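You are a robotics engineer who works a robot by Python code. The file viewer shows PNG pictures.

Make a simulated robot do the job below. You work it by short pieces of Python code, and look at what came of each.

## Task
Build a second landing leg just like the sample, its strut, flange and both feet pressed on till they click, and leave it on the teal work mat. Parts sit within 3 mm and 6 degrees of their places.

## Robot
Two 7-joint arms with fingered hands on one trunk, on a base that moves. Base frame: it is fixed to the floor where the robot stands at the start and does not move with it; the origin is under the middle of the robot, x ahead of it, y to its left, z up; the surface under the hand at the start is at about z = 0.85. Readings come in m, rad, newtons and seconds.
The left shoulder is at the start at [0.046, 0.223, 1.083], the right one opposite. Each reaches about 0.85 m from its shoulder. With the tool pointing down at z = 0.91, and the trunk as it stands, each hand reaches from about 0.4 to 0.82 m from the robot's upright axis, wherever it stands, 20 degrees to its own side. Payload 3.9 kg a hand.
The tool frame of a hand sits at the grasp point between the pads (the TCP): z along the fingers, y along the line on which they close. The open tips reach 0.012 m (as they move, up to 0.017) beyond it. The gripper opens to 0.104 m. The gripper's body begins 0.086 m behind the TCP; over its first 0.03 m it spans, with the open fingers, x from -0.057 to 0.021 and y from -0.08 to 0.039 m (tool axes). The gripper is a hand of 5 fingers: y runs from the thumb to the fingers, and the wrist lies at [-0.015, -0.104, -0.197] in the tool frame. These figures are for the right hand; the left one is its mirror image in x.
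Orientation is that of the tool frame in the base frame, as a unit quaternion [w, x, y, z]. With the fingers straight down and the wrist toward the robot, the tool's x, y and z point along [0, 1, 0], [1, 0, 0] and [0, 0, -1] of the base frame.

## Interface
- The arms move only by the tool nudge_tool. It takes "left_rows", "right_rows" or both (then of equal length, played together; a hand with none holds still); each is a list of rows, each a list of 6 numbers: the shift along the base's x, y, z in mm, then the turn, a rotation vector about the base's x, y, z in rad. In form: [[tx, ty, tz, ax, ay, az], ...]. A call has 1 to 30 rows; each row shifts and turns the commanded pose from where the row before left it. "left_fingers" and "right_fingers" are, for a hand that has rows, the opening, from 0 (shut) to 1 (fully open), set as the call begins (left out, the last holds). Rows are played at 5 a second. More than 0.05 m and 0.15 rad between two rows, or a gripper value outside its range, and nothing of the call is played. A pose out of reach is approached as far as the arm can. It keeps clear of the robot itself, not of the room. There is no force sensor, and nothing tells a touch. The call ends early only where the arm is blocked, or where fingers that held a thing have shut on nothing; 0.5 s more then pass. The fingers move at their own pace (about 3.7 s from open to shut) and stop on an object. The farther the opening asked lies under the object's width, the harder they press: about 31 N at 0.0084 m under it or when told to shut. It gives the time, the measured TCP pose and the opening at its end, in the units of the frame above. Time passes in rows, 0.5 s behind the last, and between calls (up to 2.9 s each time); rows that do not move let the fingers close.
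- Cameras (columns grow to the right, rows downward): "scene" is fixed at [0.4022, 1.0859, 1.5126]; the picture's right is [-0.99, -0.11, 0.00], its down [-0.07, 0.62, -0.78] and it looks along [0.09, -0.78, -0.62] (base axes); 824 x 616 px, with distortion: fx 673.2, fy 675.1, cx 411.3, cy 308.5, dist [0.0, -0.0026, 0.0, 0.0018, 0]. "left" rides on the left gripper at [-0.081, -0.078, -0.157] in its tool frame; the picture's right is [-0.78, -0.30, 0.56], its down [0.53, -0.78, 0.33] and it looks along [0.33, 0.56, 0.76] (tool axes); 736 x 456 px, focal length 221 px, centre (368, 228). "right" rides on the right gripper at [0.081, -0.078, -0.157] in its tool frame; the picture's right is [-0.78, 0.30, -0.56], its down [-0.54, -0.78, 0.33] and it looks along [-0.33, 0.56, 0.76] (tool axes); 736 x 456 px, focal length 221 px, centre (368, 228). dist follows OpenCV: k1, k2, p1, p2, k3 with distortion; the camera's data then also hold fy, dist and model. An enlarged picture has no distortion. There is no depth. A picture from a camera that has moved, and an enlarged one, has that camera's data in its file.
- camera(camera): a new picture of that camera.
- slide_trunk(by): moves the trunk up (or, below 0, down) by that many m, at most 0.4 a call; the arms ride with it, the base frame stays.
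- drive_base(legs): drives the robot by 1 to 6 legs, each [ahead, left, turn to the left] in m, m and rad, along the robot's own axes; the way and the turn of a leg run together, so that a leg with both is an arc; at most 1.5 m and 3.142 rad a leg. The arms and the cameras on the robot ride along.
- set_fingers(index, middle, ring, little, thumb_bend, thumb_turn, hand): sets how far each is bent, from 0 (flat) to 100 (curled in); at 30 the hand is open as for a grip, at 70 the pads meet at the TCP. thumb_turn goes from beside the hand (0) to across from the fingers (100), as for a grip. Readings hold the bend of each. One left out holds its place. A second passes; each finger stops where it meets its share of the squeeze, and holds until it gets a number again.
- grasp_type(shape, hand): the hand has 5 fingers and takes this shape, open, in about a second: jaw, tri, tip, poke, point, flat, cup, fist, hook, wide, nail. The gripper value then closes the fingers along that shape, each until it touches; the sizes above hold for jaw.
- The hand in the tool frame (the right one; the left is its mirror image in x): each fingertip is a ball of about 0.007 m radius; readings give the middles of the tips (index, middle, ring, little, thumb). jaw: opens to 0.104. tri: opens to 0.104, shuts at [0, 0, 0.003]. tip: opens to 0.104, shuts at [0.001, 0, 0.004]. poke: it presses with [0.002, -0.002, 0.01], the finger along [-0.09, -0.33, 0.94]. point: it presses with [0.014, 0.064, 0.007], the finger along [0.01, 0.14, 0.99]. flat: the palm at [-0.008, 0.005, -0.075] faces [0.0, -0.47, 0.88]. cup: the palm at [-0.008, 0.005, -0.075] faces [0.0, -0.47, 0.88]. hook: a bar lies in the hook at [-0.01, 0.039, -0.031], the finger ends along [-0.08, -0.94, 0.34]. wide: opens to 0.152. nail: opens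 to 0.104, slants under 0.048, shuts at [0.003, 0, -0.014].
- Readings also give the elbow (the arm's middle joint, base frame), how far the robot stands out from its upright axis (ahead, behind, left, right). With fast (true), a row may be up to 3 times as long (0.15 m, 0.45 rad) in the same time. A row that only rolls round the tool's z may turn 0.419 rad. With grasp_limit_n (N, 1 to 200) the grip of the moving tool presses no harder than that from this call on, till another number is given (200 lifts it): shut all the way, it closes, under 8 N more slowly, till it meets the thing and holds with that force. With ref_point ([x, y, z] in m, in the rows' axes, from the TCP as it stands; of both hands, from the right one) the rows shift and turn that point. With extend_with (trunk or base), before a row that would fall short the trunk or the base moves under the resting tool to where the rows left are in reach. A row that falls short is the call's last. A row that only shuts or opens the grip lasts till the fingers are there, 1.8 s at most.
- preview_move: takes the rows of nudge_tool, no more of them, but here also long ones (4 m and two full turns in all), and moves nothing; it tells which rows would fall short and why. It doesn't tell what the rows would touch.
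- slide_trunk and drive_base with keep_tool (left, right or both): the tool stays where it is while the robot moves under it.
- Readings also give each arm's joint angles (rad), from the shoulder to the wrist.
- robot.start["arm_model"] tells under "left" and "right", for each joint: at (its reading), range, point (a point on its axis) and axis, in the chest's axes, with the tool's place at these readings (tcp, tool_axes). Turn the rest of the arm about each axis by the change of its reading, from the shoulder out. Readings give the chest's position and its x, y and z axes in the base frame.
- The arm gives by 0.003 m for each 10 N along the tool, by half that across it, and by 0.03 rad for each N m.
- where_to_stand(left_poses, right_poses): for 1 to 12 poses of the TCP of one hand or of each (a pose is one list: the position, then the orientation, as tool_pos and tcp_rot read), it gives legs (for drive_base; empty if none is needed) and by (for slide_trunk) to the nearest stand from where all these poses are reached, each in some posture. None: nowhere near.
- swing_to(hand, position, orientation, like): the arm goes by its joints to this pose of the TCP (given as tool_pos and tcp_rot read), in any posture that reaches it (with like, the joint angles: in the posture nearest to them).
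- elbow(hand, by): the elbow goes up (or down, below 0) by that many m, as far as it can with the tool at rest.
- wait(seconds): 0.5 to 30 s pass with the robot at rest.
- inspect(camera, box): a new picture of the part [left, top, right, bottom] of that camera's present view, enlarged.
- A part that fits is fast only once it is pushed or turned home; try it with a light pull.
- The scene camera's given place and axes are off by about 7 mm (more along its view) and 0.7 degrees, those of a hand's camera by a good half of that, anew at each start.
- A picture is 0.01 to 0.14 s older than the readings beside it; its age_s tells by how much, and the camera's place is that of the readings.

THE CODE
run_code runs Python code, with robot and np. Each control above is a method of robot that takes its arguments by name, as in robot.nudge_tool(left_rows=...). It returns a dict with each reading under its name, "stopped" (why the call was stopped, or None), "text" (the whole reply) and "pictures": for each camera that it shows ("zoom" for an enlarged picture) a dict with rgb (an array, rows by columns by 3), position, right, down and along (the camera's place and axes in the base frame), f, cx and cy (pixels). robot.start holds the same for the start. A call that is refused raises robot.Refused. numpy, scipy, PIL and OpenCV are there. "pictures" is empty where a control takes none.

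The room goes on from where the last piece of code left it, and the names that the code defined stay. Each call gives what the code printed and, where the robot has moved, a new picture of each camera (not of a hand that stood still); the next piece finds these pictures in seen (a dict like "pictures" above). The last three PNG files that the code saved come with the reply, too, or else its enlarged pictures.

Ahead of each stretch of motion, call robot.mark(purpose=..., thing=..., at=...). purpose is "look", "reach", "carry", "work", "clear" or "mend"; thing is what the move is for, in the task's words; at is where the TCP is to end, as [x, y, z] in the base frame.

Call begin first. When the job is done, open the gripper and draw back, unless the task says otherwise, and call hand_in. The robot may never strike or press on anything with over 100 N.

Request:
begin()

```text
The code runs in /workdir/runs/start0.
t: 0.0
left_tool_pos: [0.333, 0.348, 1.1283]
left_tcp_rot: [0.001, 0.707, 0.707, -0.001]
left_gripper_width: 0.1033
left_shape: jaw
left_bend: [30.0, 30.0, 30.0, 30.0, 30.0, 97.0]
left_fingertips: [[-0.0054, 0.058, 0.0026], [0.0103, 0.0593, 0.0043], [0.0282, 0.0597, 0.0004], [0.0429, 0.0568, -0.0193], [0.0002, -0.0588, 0.0017]]
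left_joint angles: [0.55, 1.895, 0.349, 2.154, 1.895, -1.491, 0.661]
left_elbow: [0.018, 0.5333, 1.1907]
right_tool_pos: [0.435, 0.034, 1.1376]
right_tcp_rot: [-0.001, 0.707, 0.707, 0.0]
right_gripper_width: 0.1037
right_shape: jaw
right_bend: [30.0, 30.0, 30.0, 30.0, 30.0, 97.0]
right_fingertips: [[0.0059, 0.0582, 0.0034], [-0.0117, 0.0588, 0.0043], [-0.0277, 0.059, -0.0003], [-0.043, 0.0572, -0.0191], [0.0002, -0.0588, 0.002]]
right_joint angles: [2.281, 0.223, -1.398, 1.682, -1.614, 1.735, -1.691]
right_elbow: [0.3152, -0.2774, 1.2661]
trunk travel left (down, up): [-0.204, 0.188]
robot x, y, heading: [0.0013, 0.0021, 0.0]
stands out: [0.511, 0.414, 0.611, 0.334]
chest position: [0.0066, 0.0023, 1.0867]
chest axes: [[0.9919, -0.0002, -0.127], [0.0, 1.0, -0.0018], [0.127, 0.0018, 0.9919]]
at 0 s; pictures: scene, right, left
```

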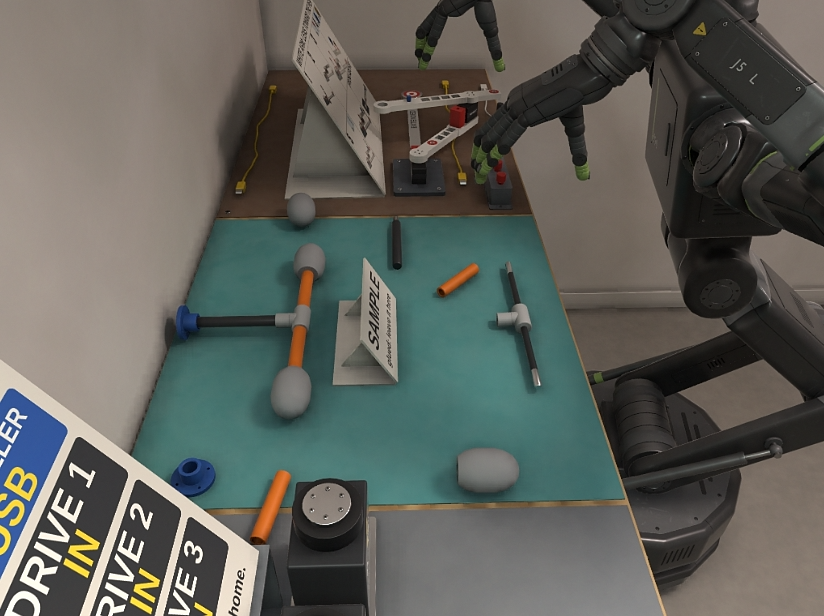

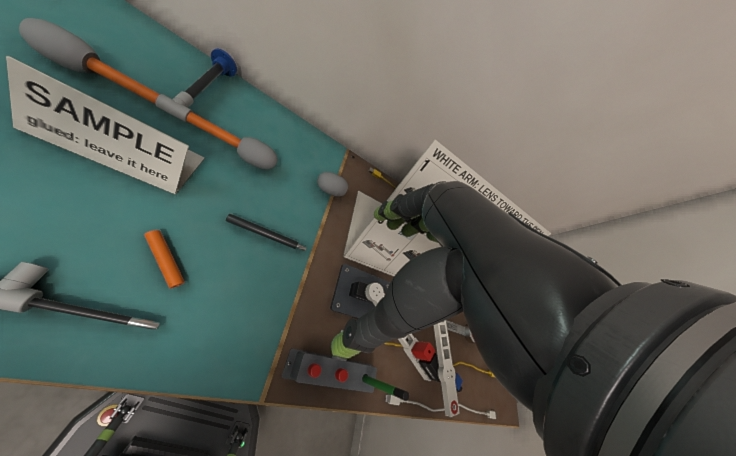

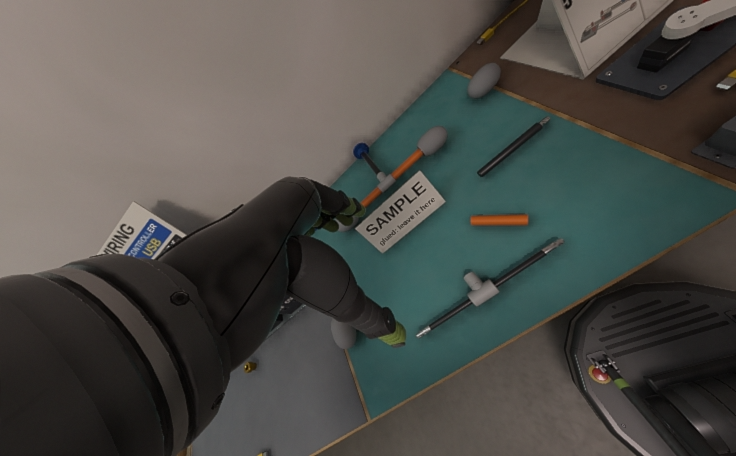

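```python
import numpy as np, cv2
from PIL import Image
print(robot.start.keys())
for k,v in robot.start['pictures'].items():
    print(k,{a:(b if a!='rgb' else b.shape) for a,b in v.items()})
print(robot.start['arm_model'])
r=robot.inspect(camera='scene',box=[150,180,430,430]); Image.fromarray(r['pictures']['zoom']['rgb']).save('a.png')
print({a:(b if a!='rgb' else b.shape) for a,b in r['pictures']['zoom'].items()})
r=robot.inspect(camera='scene',box=[370,200,590,400]); Image.fromarray(r['pictures']['zoom']['rgb']).save('b.png')
r=robot.inspect(camera='scene',box=[150,420,400,570]); Image.fromarray(r['pictures']['zoom']['rgb']).save('c.png')
```

```text
dict_keys(['stopped', 'text', 't', 'left_tool_pos', 'left_tcp_rot', 'left_gripper_width', 'left_shape', 'left_bend', 'left_fingertips', 'left_joint angles', 'left_elbow', 'right_tool_pos', 'right_tcp_rot', 'right_gripper_width', 'right_shape', 'right_bend', 'right_fingertips', 'right_joint angles', 'right_elbow', 'trunk travel left (down, up)', 'robot x, y, heading', 'stands out', 'chest position', 'chest axes', 'pictures', 'arm_model'])
scene {'position': array([0.4022, 1.0859, 1.5126]), 'right': array([-0.9939, -0.1102,  0.    ]), 'down': array([-0.0685,  0.6171, -0.7839]), 'along': array([ 0.0864, -0.7791, -0.6209]), 'f': 673.2, 'cx': 411.3, 'cy': 308.5, 'fy': 675.1, 'dist': array([ 0.    , -0.0026,  0.    ,  0.0018,  0.    ]), 'model': 'radial', 'age_s': 0.134, 'rgb': (616, 824, 3)}
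right {'position': array([0.3571, 0.1163, 1.2958]), 'right': array([ 0.2985, -0.7754,  0.5564]), 'down': array([-0.7762, -0.5365, -0.3312]), 'along': array([ 0.5553, -0.333 , -0.7621]), 'f': 221.3, 'cx': 368.0, 'cy': 228.0, 'age_s': 0.104, 'rgb': (456, 736, 3)}
left {'position': array([0.2551, 0.2669, 1.2856]), 'right': array([-0.2963, -0.7768, -0.5557]), 'down': array([-0.7771,  0.5343, -0.3326]), 'along': array([ 0.5552,  0.3333, -0.7621]), 'f': 221.3, 'cx': 368.0, 'cy': 228.0, 'age_s': 0.116, 'rgb': (456, 736, 3)}
{'left': {'at': [0.54926, 1.89473, 0.34872, 2.15374, 1.89525, -1.48999, 0.66148], 'range': [[-1.15192, 2.96706], [-0.40143, 2.56563], [-2.56563, 2.56563], [0.03491, 2.51327], [-2.86234, 2.86234], [-2.00713, 2.00713], [-3.00197, 3.00197]], 'point': [[0.0394, 0.1516, 0.0008], [0.0394, 0.2211, 0.001], [0.023, 0.3142, 0.0278], [-0.0025, 0.5293, 0.1058], [0.0616, 0.4845, 0.1662], [0.189, 0.3584, 0.2669], [0.2274, 0.3585, 0.2276]], 'axis': [[0.0002, -1.0, -0.0018], [0.8527, -0.0008, 0.5224], [0.1665, -0.9475, -0.2731], [0.7567, 0.3003, -0.5807], [-0.6194, 0.6134, -0.49], [-0.4394, -0.7881, -0.4311], [-0.6985, -0.0021, 0.7156]], 'slides': [False, False, False, False, False, False, False], 'tcp': [0.3176, 0.3439, 0.0845], 'tool_axes': [[-0.0003, 1.0, 0.0026], [0.9919, 0.0, 0.1271], [0.1271, 0.0026, -0.9919]]}, 'right': {'at': [2.28045, 0.22393, -1.39731, 1.6825, -1.61373, 1.73503, -1.69175], 'range': [[-1.15192, 2.96706], [-0.40143, 2.56563], [-2.56563, 2.56563], [0.03491, 2.51327], [-2.86234, 2.86234], [-2.00713, 2.00713], [-3.00197, 3.00197]], 'point': [[0.0395, -0.1555, 0.0003], [0.0395, -0.225, 0.0002], [0.1121, -0.247, 0.0626], [0.2828, -0.2789, 0.2138], [0.2947, -0.1865, 0.2466], [0.2886, 0.0148, 0.2883], [0.327, 0.0149, 0.2489]], 'axis': [[0.0002, -1.0, -0.0018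], [0.6519, 0.0015, -0.7583], [0.7394, -0.2231, 0.6353], [-0.6712, -0.1698, 0.7216], [-0.0297, 0.9788, 0.2028], [-0.7112, 0.1219, -0.6923], [0.6978, 0.0025, -0.7163]], 'slides': [False, False, False, False, False, False, False], 'tcp': [0.4171, 0.0304, 0.1059], 'tool_axes': [[-0.0008, 1.0, 0.0027], [0.992, 0.0005, 0.1262], [0.1262, 0.0028, -0.992]]}}
{'position': array([0.4022, 1.0859, 1.5126]), 'right': array([-0.9939, -0.1102,  0.    ]), 'down': array([-0.0685,  0.6171, -0.7839]), 'along': array([ 0.0864, -0.7791, -0.6209]), 'f': 1653.5, 'cx': 710.7, 'cy': 315.1, 'age_s': 0.134, 'rgb': (613, 824, 3)}
at 0 s; pictures: a.png, b.png, c.png
```

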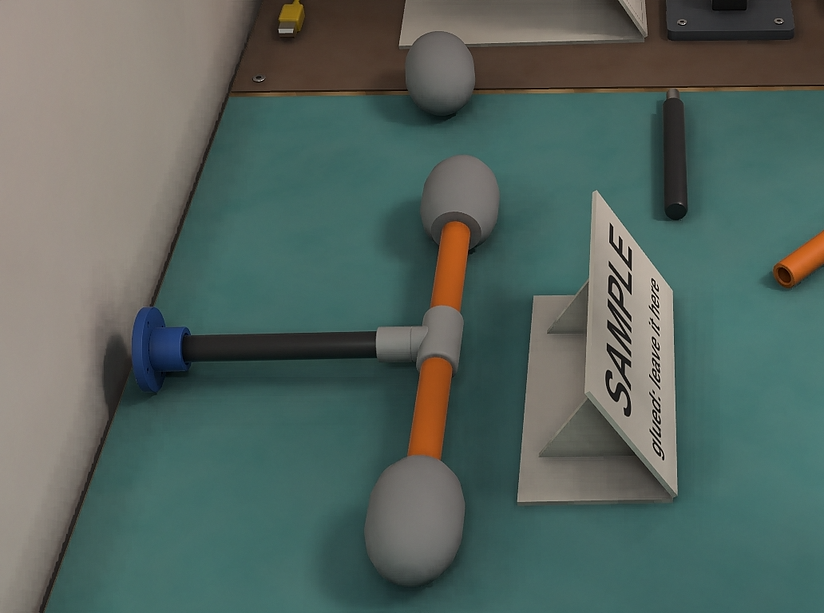

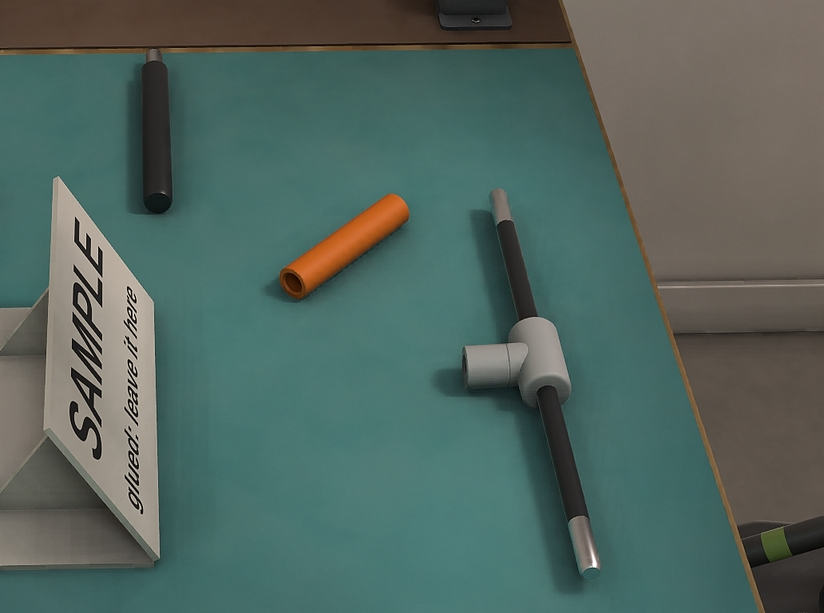

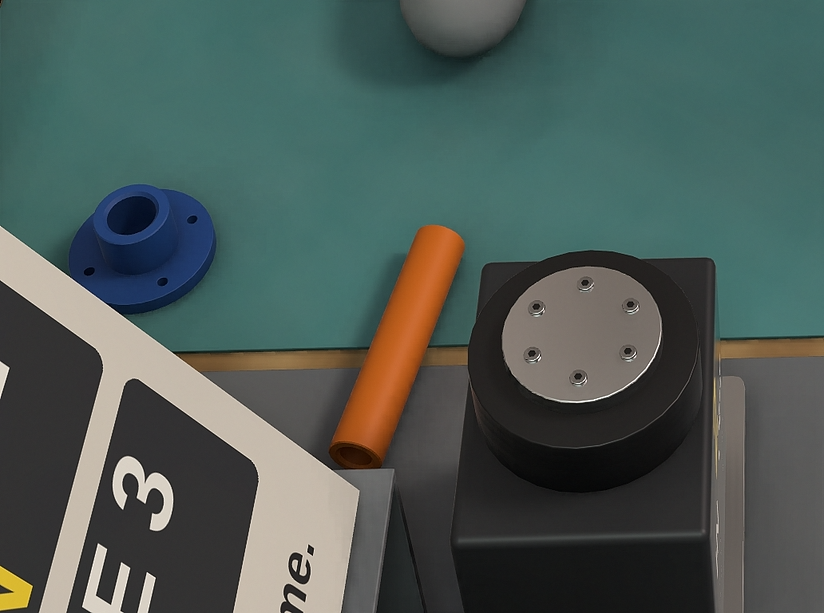

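```python
Z={}
def zoom(cam,box,name):
    r=robot.inspect(camera=cam,box=box); p=r['pictures']['zoom']; Z[name]=p
    Image.fromarray(p['rgb']).save(name+'.png'); return p
zoom('scene',[440,425,540,505],'s_foot1')
zoom('scene',[360,205,440,280],'s_strut')
zoom('scene',[260,180,340,240],'s_foot2')
```

```text
at 0 s; pictures: s_foot1.png, s_strut.png, s_foot2.png
```

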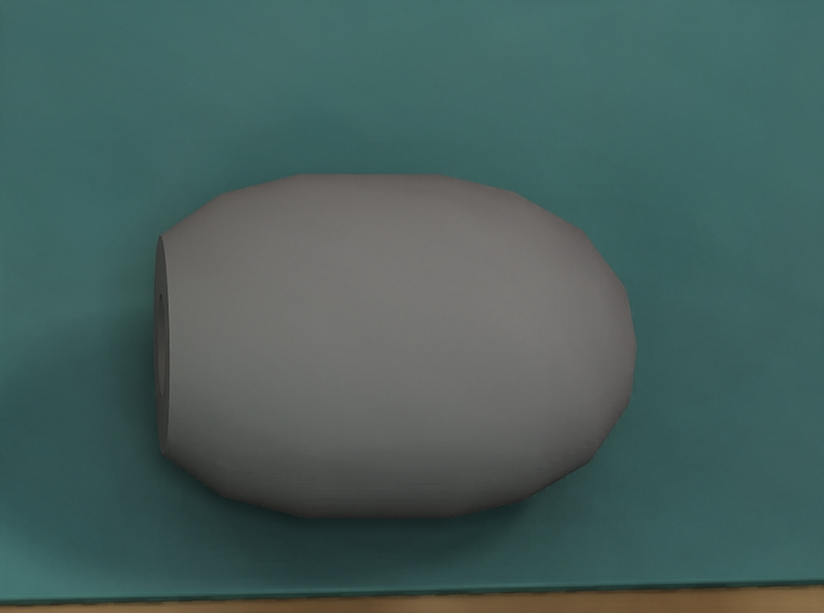

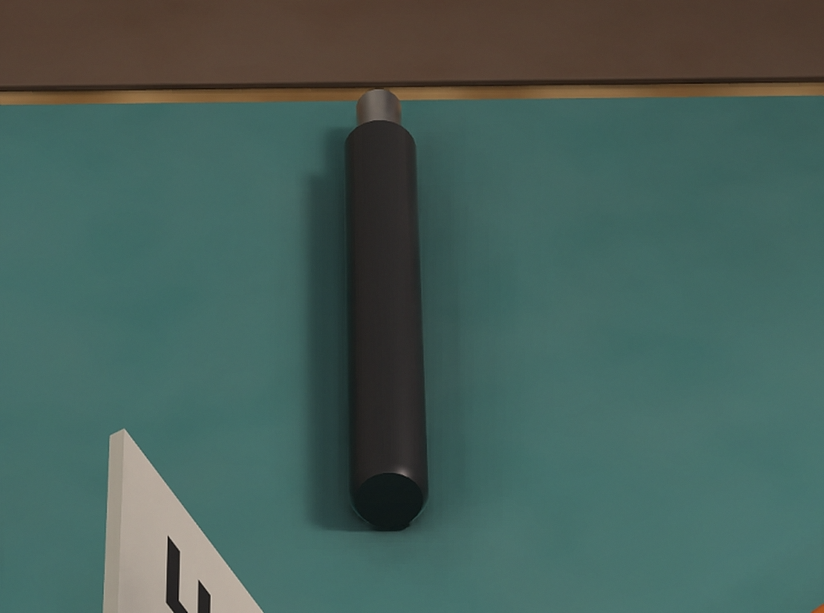

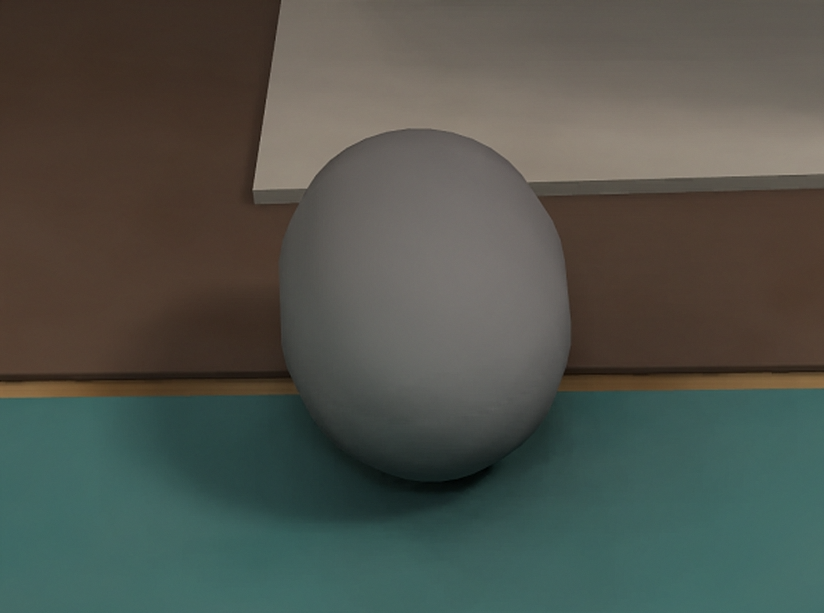

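```python
zoom('right',[0,10,300,200],'r_sample')
zoom('right',[130,150,370,300],'r_parts')
zoom('right',[0,230,200,350],'r_bar')
```

```text
at 0 s; pictures: r_sample.png, r_parts.png, r_bar.png
```

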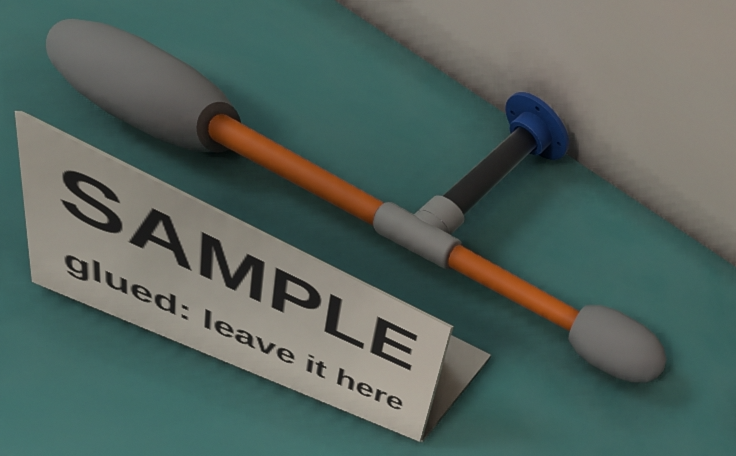

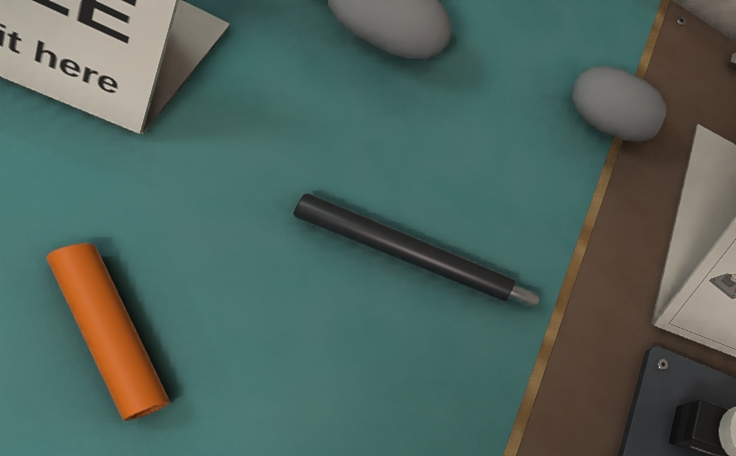

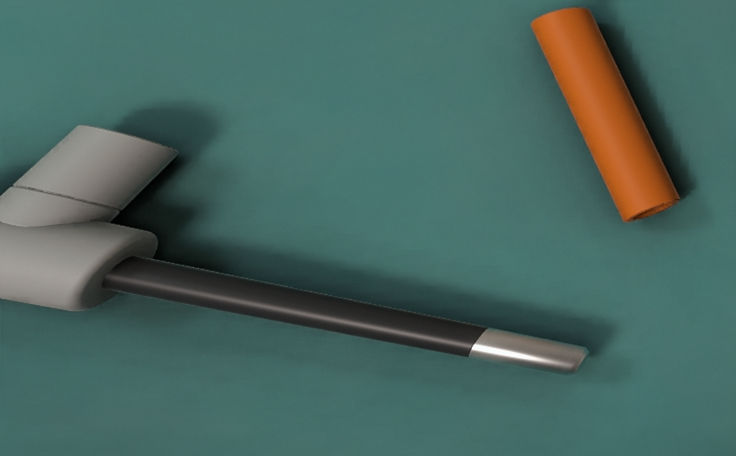

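```python
zoom('left',[400,200,600,350],'l_bar')
zoom('left',[420,50,600,190],'l_parts')
zoom('left',[230,270,430,400],'l_foot')
```

```text
at 0 s; pictures: l_bar.png, l_parts.png, l_foot.png
```

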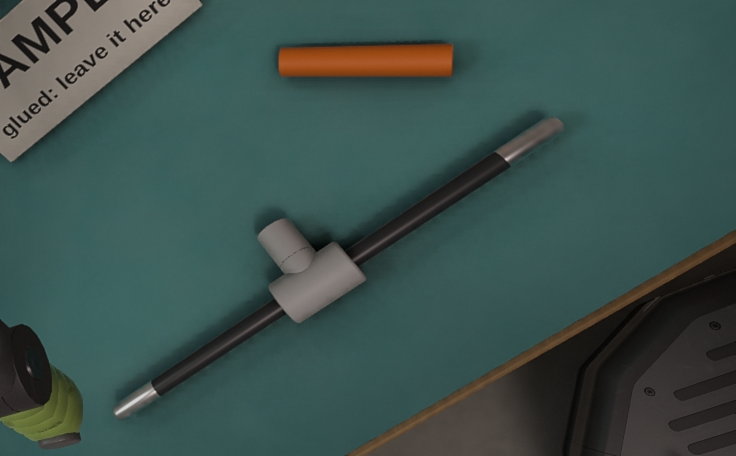

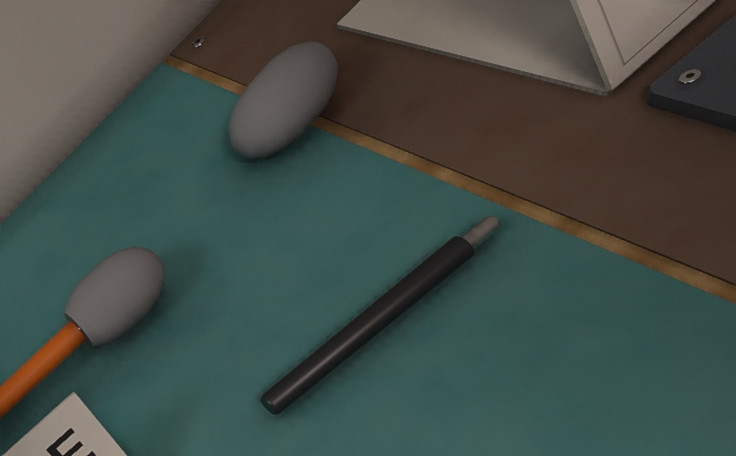

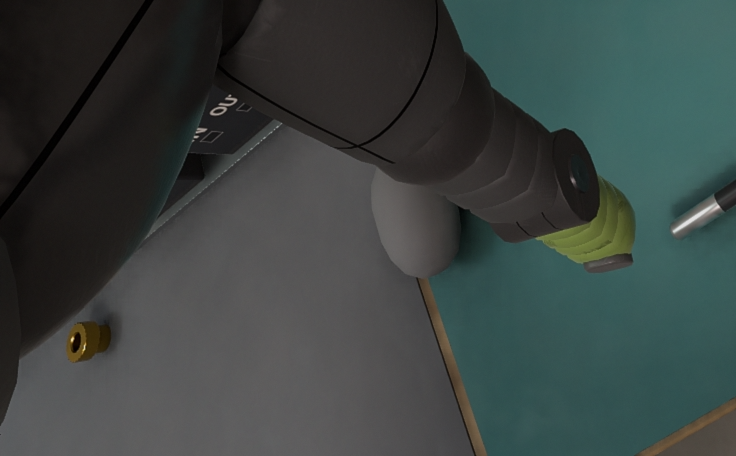

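```python
from scipy.spatial.transform import Rotation as Rot
np.set_printoptions(precision=4,suppress=True,linewidth=150)
def ray(p,u,v):
    x=(u-p['cx'])/p['f']; y=(v-p['cy'])/p.get('fy',p['f'])
    if 'dist' in p:
        K=np.array([[p['f'],0,p['cx']],[0,p['fy'],p['cy']],[0,0,1]])
        x,y=cv2.undistortPoints(np.array([[[u,v]]],float),K,np.array(p['dist']))[0,0]
    d=p['right']*x+p['down']*y+p['along']; return np.array(p['position']),d/np.linalg.norm(d)
def onz(p,u,v,z):
    o,d=ray(p,u,v); return o+d*(z-o[2])/d[2]
def tri(obs):
    A=np.zeros((3,3));b=np.zeros(3);R=[]
    for p,u,v in obs:
        o,d=ray(p,u,v);M=np.eye(3)-np.outer(d,d);A+=M;b+=M@o;R.append((o,M))
    X=np.linalg.solve(A,b); return X,[round(1000*float(np.linalg.norm(M@(X-o))),1) for o,M in R]
def proj(p,X):
    X=np.atleast_2d(X)-p['position'];z=X@p['along'];x=X@p['right']/z;y=X@p['down']/z
    if 'dist' in p:
        k1,k2,p1,p2,k3=p['dist'];r2=x*x+y*y;f=1+k1*r2+k2*r2*r2
        x,y=x*f+2*p1*x*y+p2*(r2+2*x*x),y*f+p1*(r2+2*y*y)+2*p2*x*y
    return np.c_[p['cx']+p['f']*x,p['cy']+p.get('fy',p['f'])*y]
zoom('scene',[150,180,430,430],'s_sample');zoom('scene',[370,200,590,400],'s_bar');zoom('scene',[150,420,400,570],'s_fl')
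S0=robot.start['pictures']
print('strut tip',tri([(Z['s_strut'],378,103),(Z['r_parts'],538,300),(Z['l_parts'],496,220)]))
print('strut end',tri([(Z['s_strut'],389,501),(Z['r_parts'],299,205),(Z['l_parts'],270,405)]))
print('bar R tip',tri([(Z['s_bar'],498,193),(Z['r_bar'],581,361),(Z['l_bar'],561,123)]))
print('bar L tip',tri([(Z['s_bar'],592,573),(Z['l_bar'],116,413)]))
print('sleeve a',tri([(Z['s_bar'],292,283),(Z['r_parts'],70,251),(Z['l_bar'],279,61)]))
print('sleeve b',tri([(Z['s_bar'],399,208),(Z['r_parts'],147,411),(Z['l_bar'],453,60)]))
print('foot2 c',tri([(Z['s_foot2'],425,305),(Z['r_parts'],619,104),(Z['l_parts'],284,100)]))
print('screw',tri([(Z['s_sample'],259,78),(Z['r_parts'],681,20),(Z['l_parts'],198,43)]))
print('sign corner',tri([(Z['s_foot2'],254,190),(Z['r_parts'],698,126),(Z['l_parts'],338,25)]))
print('foot1',onz(Z['s_foot1'],162,345,.873),onz(Z['s_foot1'],636,347,.873))
print('flange',onz(Z['s_fl'],142,245,.855),'sleeve2',onz(Z['s_fl'],357,455,.859),onz(Z['s_fl'],441,240,.859))
for uv in [(218,217),(531,214),(624,500),(130,510),(333,384),(397,382),(395,298),(339,301)]:
    print(uv,onz(S0['scene'],*uv,.85))
```

```text
strut tip (array([0.5365, 0.0419, 0.8783]), [12.3, 3.9, 8.6])
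strut end (array([0.5158, 0.1856, 0.8752]), [11.0, 4.9, 6.4])
bar R tip (array([0.3386, 0.1636, 0.8844]), [6.9, 2.2, 4.8])
bar L tip (array([0.3014, 0.4324, 0.873 ]), [2.8, 2.8])
sleeve a (array([0.4406, 0.2474, 0.8771]), [8.8, 4.4, 4.6])
sleeve b (array([0.3903, 0.1778, 0.8797]), [7.3, 2.7, 4.7])
foot2 c (array([0.7054, 0.0591, 0.8896]), [14.9, 6.2, 9.6])
screw (array([0.8511, 0.0458, 0.8656]), [16.7, 5.4, 12.1])
sign corner (array([ 0.757 , -0.0109,  0.8679]), [16.7, 5.9, 10.9])
foot1 [0.4039 0.5803 0.873 ] [0.3317 0.5727 0.873 ]
flange [0.7185 0.6106 0.855 ] sleeve2 [0.6146 0.6881 0.859 ] [0.6095 0.5994 0.859 ]
(218, 217) [0.8936 0.0156 0.85  ]
(531, 214) [ 0.2978 -0.0611  0.85  ]
(624, 500) [0.2085 0.5837 0.85  ]
(130, 510) [0.7759 0.661  0.85  ]
(333, 384) [0.584  0.4339 0.85  ]
(397, 382) [0.4961 0.4202 0.85  ]
(395, 298) [0.5236 0.2303 0.85  ]
(339, 301) [0.6121 0.248  0.85  ]
at 0 s; pictures: s_sample.png, s_bar.png, s_fl.png
```

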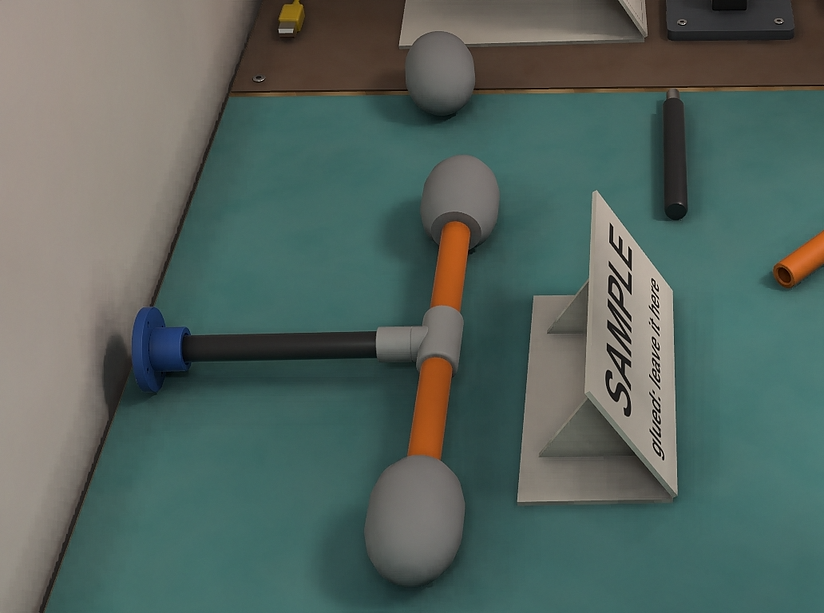

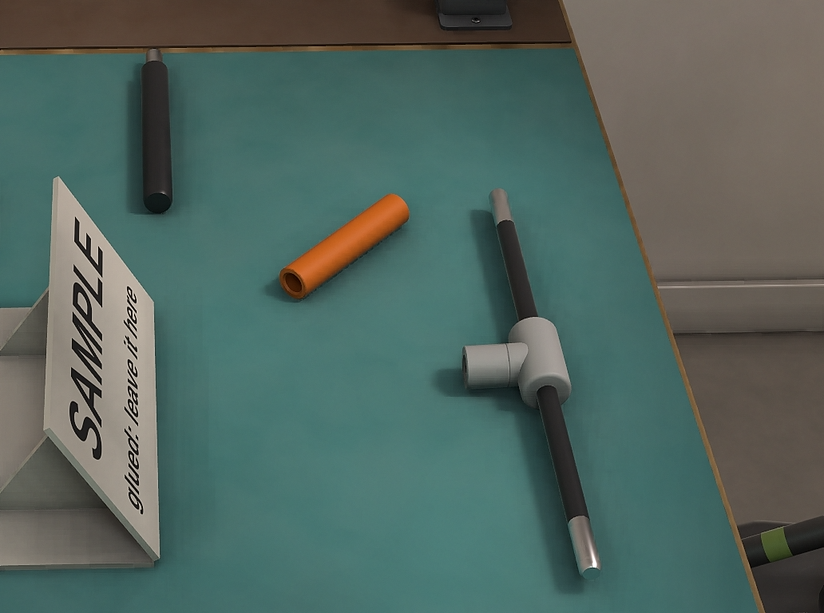

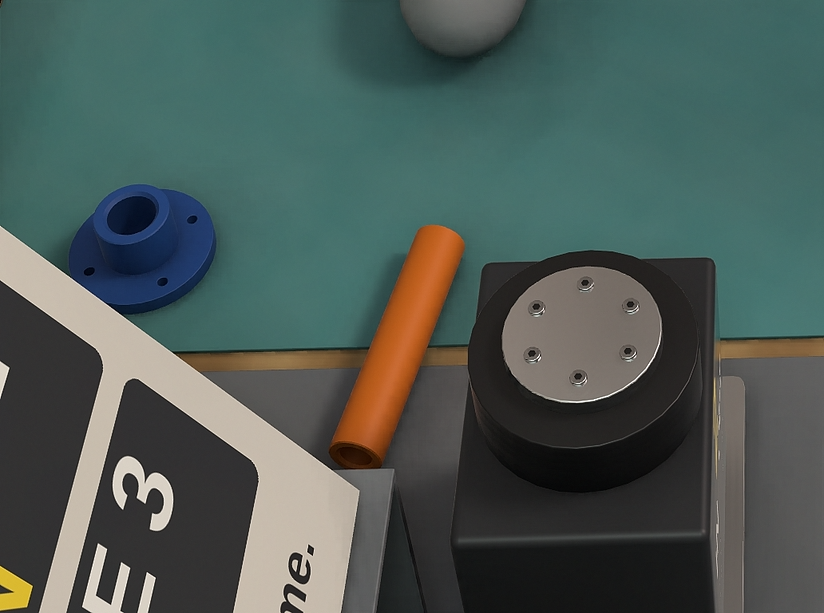

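```python
def Rq(q): return Rot.from_quat([q[1],q[2],q[3],q[0]]).as_matrix()
def qR(R):
    q=Rot.from_matrix(R).as_quat(); return [float(q[3]),float(q[0]),float(q[1]),float(q[2])]
def tips(r,h): return np.array(r[h+'_tool_pos'])+np.array(r[h+'_fingertips'])@Rq(r[h+'_tcp_rot']).T
def overlay(p,pts,name,col=(255,0,0)):
    im=p['rgb'].copy()
    for u,v in proj(p,pts):
        if abs(u)<5000 and abs(v)<5000: cv2.drawMarker(im,(int(round(u)),int(round(v))),col,cv2.MARKER_CROSS,9,1)
    Image.fromarray(im).save(name+'.png')
st=robot.start
p=zoom('scene',[460,100,600,200],'s_lh');overlay(p,tips(st,'left'),'s_lh')
p=zoom('scene',[400,0,520,90],'s_rh');overlay(p,tips(st,'right'),'s_rh')
p=zoom('right',[280,180,480,370],'r_rh');overlay(p,tips(st,'right'),'r_rh')
print(st['left_tool_pos'],st['left_tcp_rot'])
r=robot.camera(camera='left');print(r.keys());print(r['text'])
```

```text
[0.333, 0.348, 1.1283] [0.001, 0.707, 0.707, -0.001]
dict_keys(['stopped', 'text', 'taken', 'pictures'])
taken
at 0 s; pictures: s_lh.png, s_rh.png, r_rh.png
```

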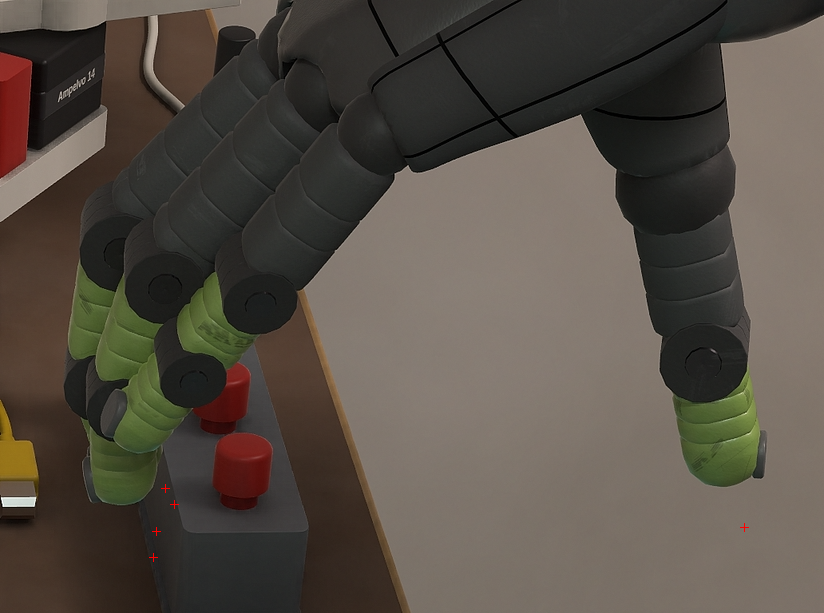

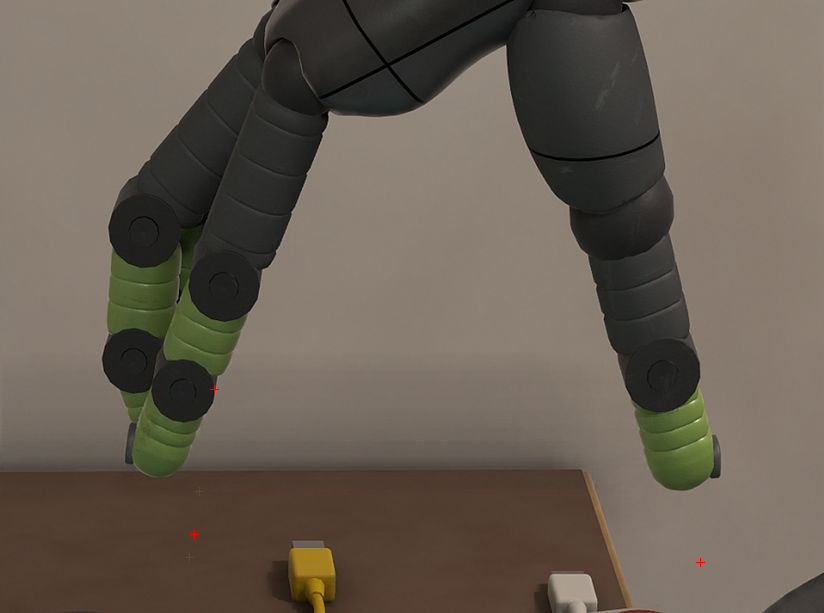

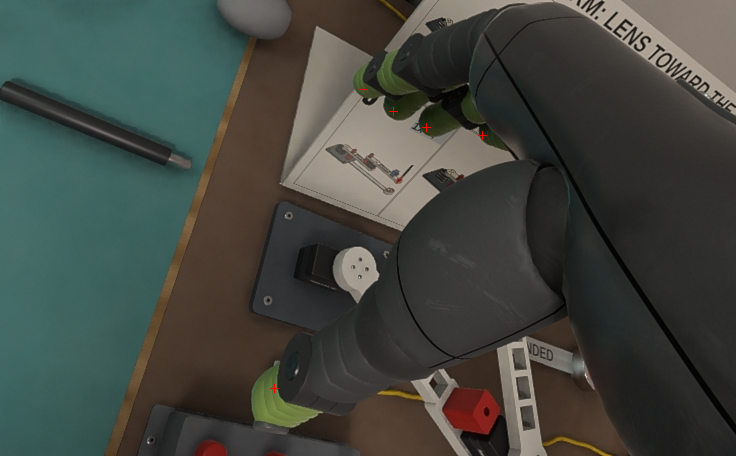

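```python
zoom('scene',[370,140,540,230],'s_A')
zoom('right',[250,250,420,410],'r_A')
zoom('left',[560,20,736,200],'l_A')
```

```text
at 0 s; pictures: s_A.png, r_A.png, l_A.png
```

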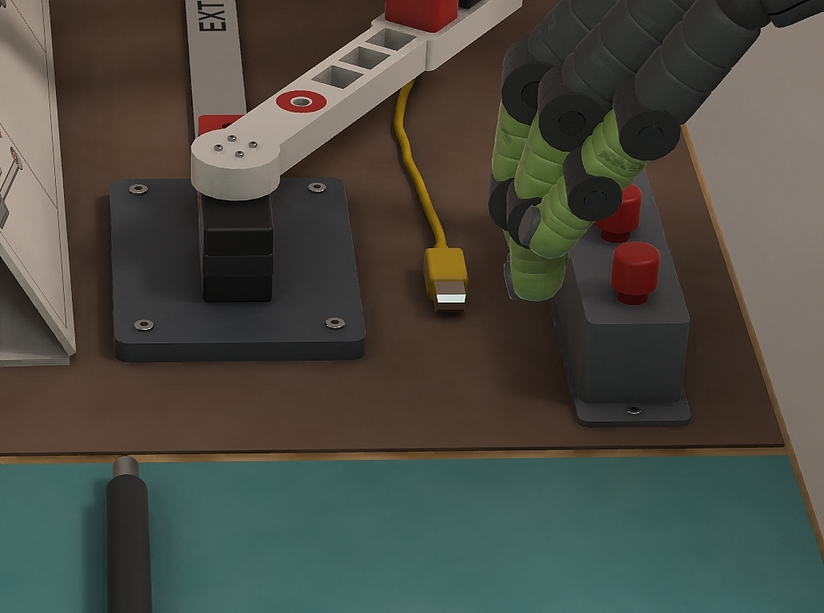

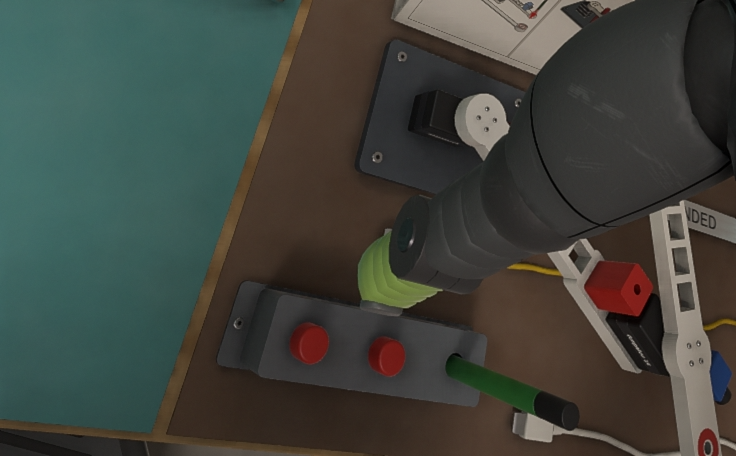

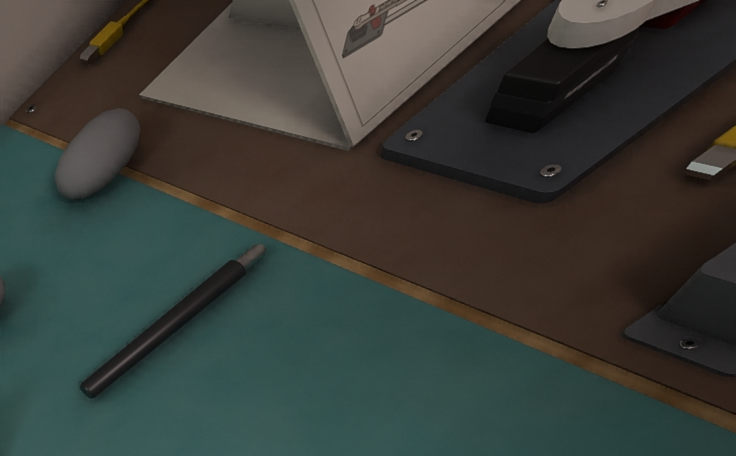

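```python
zoom('scene',[320,250,420,395],'s_B')
zoom('right',[0,50,215,200],'r_B')
zoom('left',[345,135,465,260],'l_B')
```

```text
at 0 s; pictures: s_B.png, r_B.png, l_B.png
```

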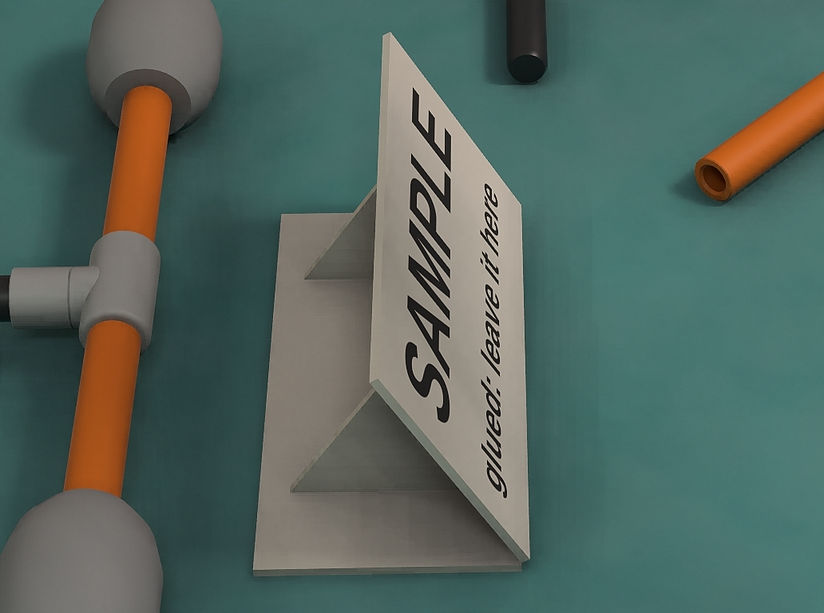

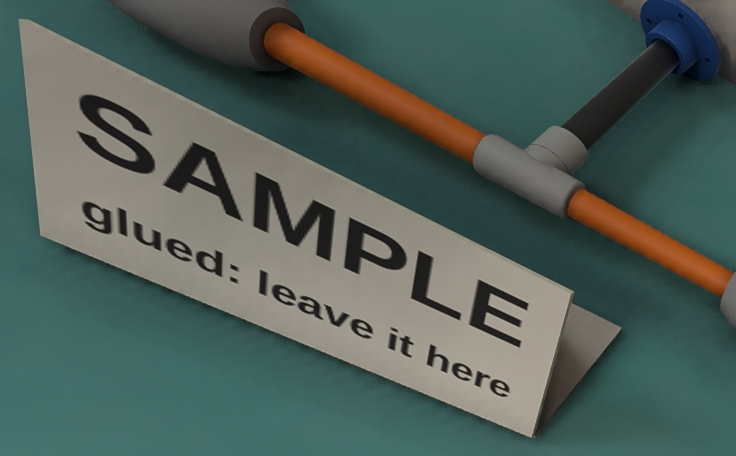

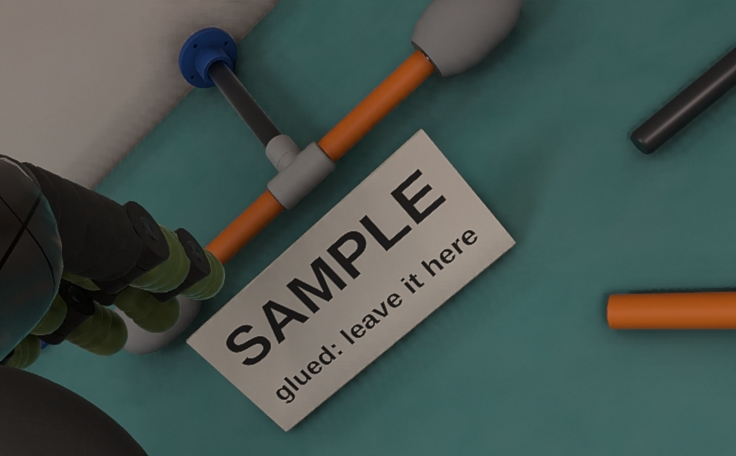

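```python
def zoomat(cam,X,half,name,ref=None):
    u,v=proj(ref or S0[cam],X)[0]
    W,H=(824,616) if cam=='scene' else (736,456)
    hw=half*W/H
    return zoom(cam,[int(max(0,u-hw)),int(max(0,v-half)),int(min(W,u+hw)),int(min(H,v+half))],name)
def montage(names,out,cols=2,pts=None):
    ims=[]
    for n in names:
        im=Z[n]['rgb'].copy()
        if pts is not None:
            for u,v in proj(Z[n],pts):
                if abs(u)<5000 and abs(v)<5000: cv2.drawMarker(im,(int(round(u)),int(round(v))),(255,0,0),cv2.MARKER_CROSS,9,1)
        ims.append(im)
    H=max(i.shape[0] for i in ims);W=max(i.shape[1] for i in ims)
    rows=(len(ims)+cols-1)//cols
    M=np.zeros((H*rows,W*cols,3),np.uint8)
    for k,i in enumerate(ims): M[(k//cols)*H:(k//cols)*H+i.shape[0],(k%cols)*W:(k%cols)*W+i.shape[1]]=i
    Image.fromarray(M).save(out+'.png')
def zoom(cam,box,name,save=True):
    r=robot.inspect(camera=cam,box=box); p=r['pictures']['zoom']; p['cam']=cam; Z[name]=p
    if save: Image.fromarray(p['rgb']).save(name+'.png')
    return p
for h in ['left','right']:
    T=tips(st,h)
    zoomat(h,T[4],38,h[0]+'_th');zoomat(h,T[1],38,h[0]+'_fi')
import os
for n in ['l_th','l_fi','r_th','r_fi']: os.remove(n+'.png')
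montage(['l_th','l_fi','r_th','r_fi'],'m',pts=np.r_[tips(st,'left'),tips(st,'right')])
for n in ['l_th','l_fi','r_th','r_fi']: print(n,Z[n]['f'],proj(Z[n],tips(st,'left' if n[0]=='l' else 'right')).round(0).tolist())
```

```text
l_th 1324.1 [[149.0, -520.0], [84.0, -471.0], [-6.0, -426.0], [-147.0, -403.0], [372.0, 231.0]]
l_fi 1324.1 [[436.0, 181.0], [371.0, 229.0], [281.0, 274.0], [141.0, 297.0], [660.0, 931.0]]
r_th 1324.1 [[591.0, -514.0], [666.0, -459.0], [750.0, -419.0], [889.0, -398.0], [369.0, 233.0]]
r_fi 1324.1 [[298.0, 174.0], [372.0, 230.0], [457.0, 269.0], [596.0, 290.0], [76.0, 921.0]]
at 0 s; pictures: m.png
```

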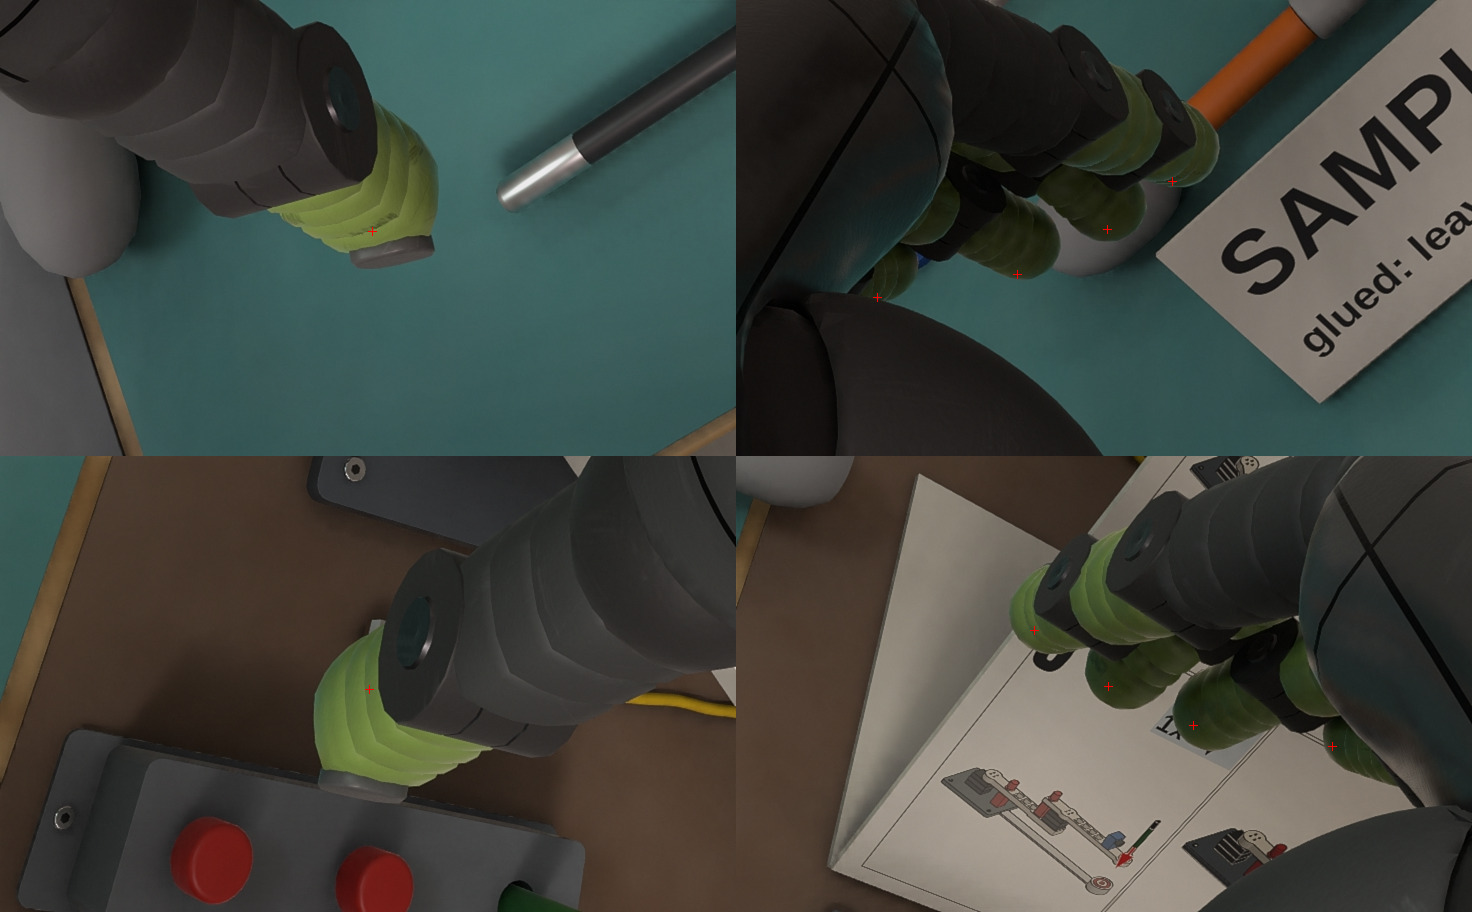

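```python
from scipy.optimize import least_squares
for n in Z: Z[n]['cam']={'s':'scene','l':'left','r':'right'}[n[0]]
for c in S0: S0[c]['cam']=c; Z[c[0]+'_0']=S0[c]
CAL={c:np.zeros(6) for c in ['scene','left','right']}
def cor(p,cal=None,extra=None):
    c=(cal or CAL)[p['cam']]
    if extra is not None: c=c+extra
    R=np.c_[p['right'],p['down'],p['along']]
    U,_,Vt=np.linalg.svd(R);R=U@Vt
    q=dict(p);q['position']=p['position']+R@c[:3];R2=R@Rot.from_rotvec(c[3:]).as_matrix()
    q['right'],q['down'],q['along']=R2.T;return q
OBS=[]
def add(pt,*l,s=1.5):
    for n,u,v in l: OBS.append((pt,n,u,v,s))
add('screwW',('s_sample',259,78),('r_parts',681,20),('l_parts',198,43))
add('signc',('s_foot2',254,190),('r_parts',698,126),('l_parts',338,25))
add('scr1',('s_A',144,325),('r_A',402,56.5),('l_A',414.5,135))
add('scr2',('s_A',335,323),('r_A',377,157),('l_A',551,170.5))
add('scr3',('s_A',633.5,410),('r_A',238,323.5),('l_A',689,343.5))
add('scr4',('s_A',138.5,189),('r_A',518,103))
add('sgTR',('s_B',390,33),('r_B',570,293),('l_B',421,130))
add('sgTL',('s_B',378,379),('r_B',19,20),('l_B',187,342))
add('sgBL',('s_B',530,558),('r_B',41,235),('l_B',286,432))
add('sgBR',('s_B',521,204),('r_B',532,436),('l_B',516,242))
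add('sgbase',('s_B',281,214),('r_B',621,327))
add('strutend',('s_strut',389,501),('r_parts',299,205),('l_parts',270,405),s=3)
add('barR',('s_bar',498,194),('r_bar',581,361),('l_bar',561,123),s=3)
add('barL',('s_bar',592,573),('l_bar',116,413),s=2)
add('slA',('s_bar',292,283),('r_parts',70,251),('l_bar',279,61),s=2.5)
KN={}
TL=tips(st,'left');TR=tips(st,'right')
for i in range(5): KN['L%d'%i]=TL[i];KN['R%d'%i]=TR[i]
add('L4',('s_lh',718,449),s=6);add('R4',('s_rh',682,457),s=6);add('R0',('s_rh',160,449),s=6);add('L3',('s_lh',143,423),s=8);add('L2',('s_lh',123,473),s=8)
add('L0',('l_fi',443,147),s=8);add('L1',('l_fi',369,201),s=8);add('L2',('l_fi',283,238),s=8);add('L4',('l_th',376,180),s=12)
add('R0',('r_fi',314,159),s=8);add('R1',('r_fi',389,214),s=8);add('R2',('r_fi',478,252),s=8);add('R4',('r_th',376,262),s=12)
PTS={}
def BA(verbose=True):
    global CAL
    names=sorted({o[0] for o in OBS if o[0] not in KN})
    for n in names:
        if n not in PTS: PTS[n]=tri([(cor(Z[o[1]]),o[2],o[3]) for o in OBS if o[0]==n])[0]
    cams=['scene','left','right']
    keys=sorted({(Z[o[1]]['cam'],)+tuple(np.round(Z[o[1]]['position'],4)) for o in OBS if Z[o[1]]['cam']!='scene'})
    pics=sorted({o[1] for o in OBS})
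    x0=np.r_[np.concatenate([CAL[c] for c in cams]),np.zeros(6*len(keys)),np.concatenate([PTS[n] for n in names])]
    k0=18+6*len(keys)
    def res(x):
        cal={c:x[6*i:6*i+6] for i,c in enumerate(cams)}
        P={n:x[k0+3*i:k0+3*i+3] for i,n in enumerate(names)};P.update(KN)
        C={}
        for n in pics:
            p=Z[n];e=None
            if p['cam']!='scene':
                j=keys.index((p['cam'],)+tuple(np.round(p['position'],4)));e=x[18+6*j:24+6*j]
            C[n]=cor(p,cal,e)
        r=[(proj(C[n],P[pt])[0]-[u,v])/s for pt,n,u,v,s in OBS]
        r.append(cal['scene']/[.007,.007,.012,.012,.012,.012])
        for c in cams[1:]: r.append(cal[c]/[.004,.004,.007,.007,.007,.007])
        r.append(x[18:k0]/np.tile([.0004]*3+[.001]*3,len(keys)))
        return np.concatenate(r)
    s=least_squares(res,x0,x_scale=0.001,loss='soft_l1',f_scale=2)
    CAL={c:s.x[6*i:6*i+6] for i,c in enumerate(cams)}
    for i,n in enumerate(names): PTS[n]=s.x[k0+3*i:k0+3*i+3]
    sd=np.sqrt(np.diag(np.linalg.pinv(s.jac.T@s.jac)))
    for i,c in enumerate(cams): print(c,(CAL[c]*1000).round(1),'sd',(sd[6*i:6*i+6]*1000).round(1))
    r=res(s.x)[:2*len(OBS)].reshape(-1,2)
    print('rms',np.sqrt((r**2).mean()),[(o[0],o[1],(e*o[4]).round(1).tolist()) for o,e in zip(OBS,r) if np.abs(e).max()>2])
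    if verbose:
        for n in names: print(n,PTS[n])
BA()
```

```text
scene [  3.9   1.3   8.9 -17.7   5.6  -8.3] sd [3.  2.9 5.1 3.5 3.4 3.7]
left [ 0.4  5.8 -1.3  1.5 -3.8 -1.6] sd [1.2 1.2 1.5 3.9 4.3 3. ]
right [-1.2  1.1  7.7 -4.6 -4.1 -1.9] sd [1.1 1.3 1.3 4.5 3.9 3. ]
rms 0.29682645535602503 []
barL [0.295  0.4404 0.8618]
barR [0.3352 0.163  0.8616]
scr1 [ 0.5426 -0.0617  0.8595]
scr2 [ 0.4672 -0.0724  0.8598]
scr3 [ 0.3478 -0.03    0.8541]
scr4 [ 0.5592 -0.1755  0.86  ]
screwW [0.8502 0.047  0.8501]
sgBL [0.4813 0.4472 0.8548]
sgBR [0.5075 0.2689 0.8551]
sgTL [0.526  0.4539 0.9323]
sgTR [0.5521 0.2761 0.9325]
sgbase [0.5941 0.2821 0.8522]
signc [ 0.7574 -0.0112  0.8512]
slA [0.4389 0.2501 0.8586]
strutend [0.5156 0.1869 0.8564]
at 0 s; pictures: none, as the robot has not moved
```

```python
zoom('scene',[160,445,230,500],'s_flange');zoom('scene',[490,295,545,340],'s_tee');zoom('scene',[425,255,490,305],'s_sl1')
```

```text
at 0 s; pictures: s_flange.png, s_tee.png, s_sl1.png
```

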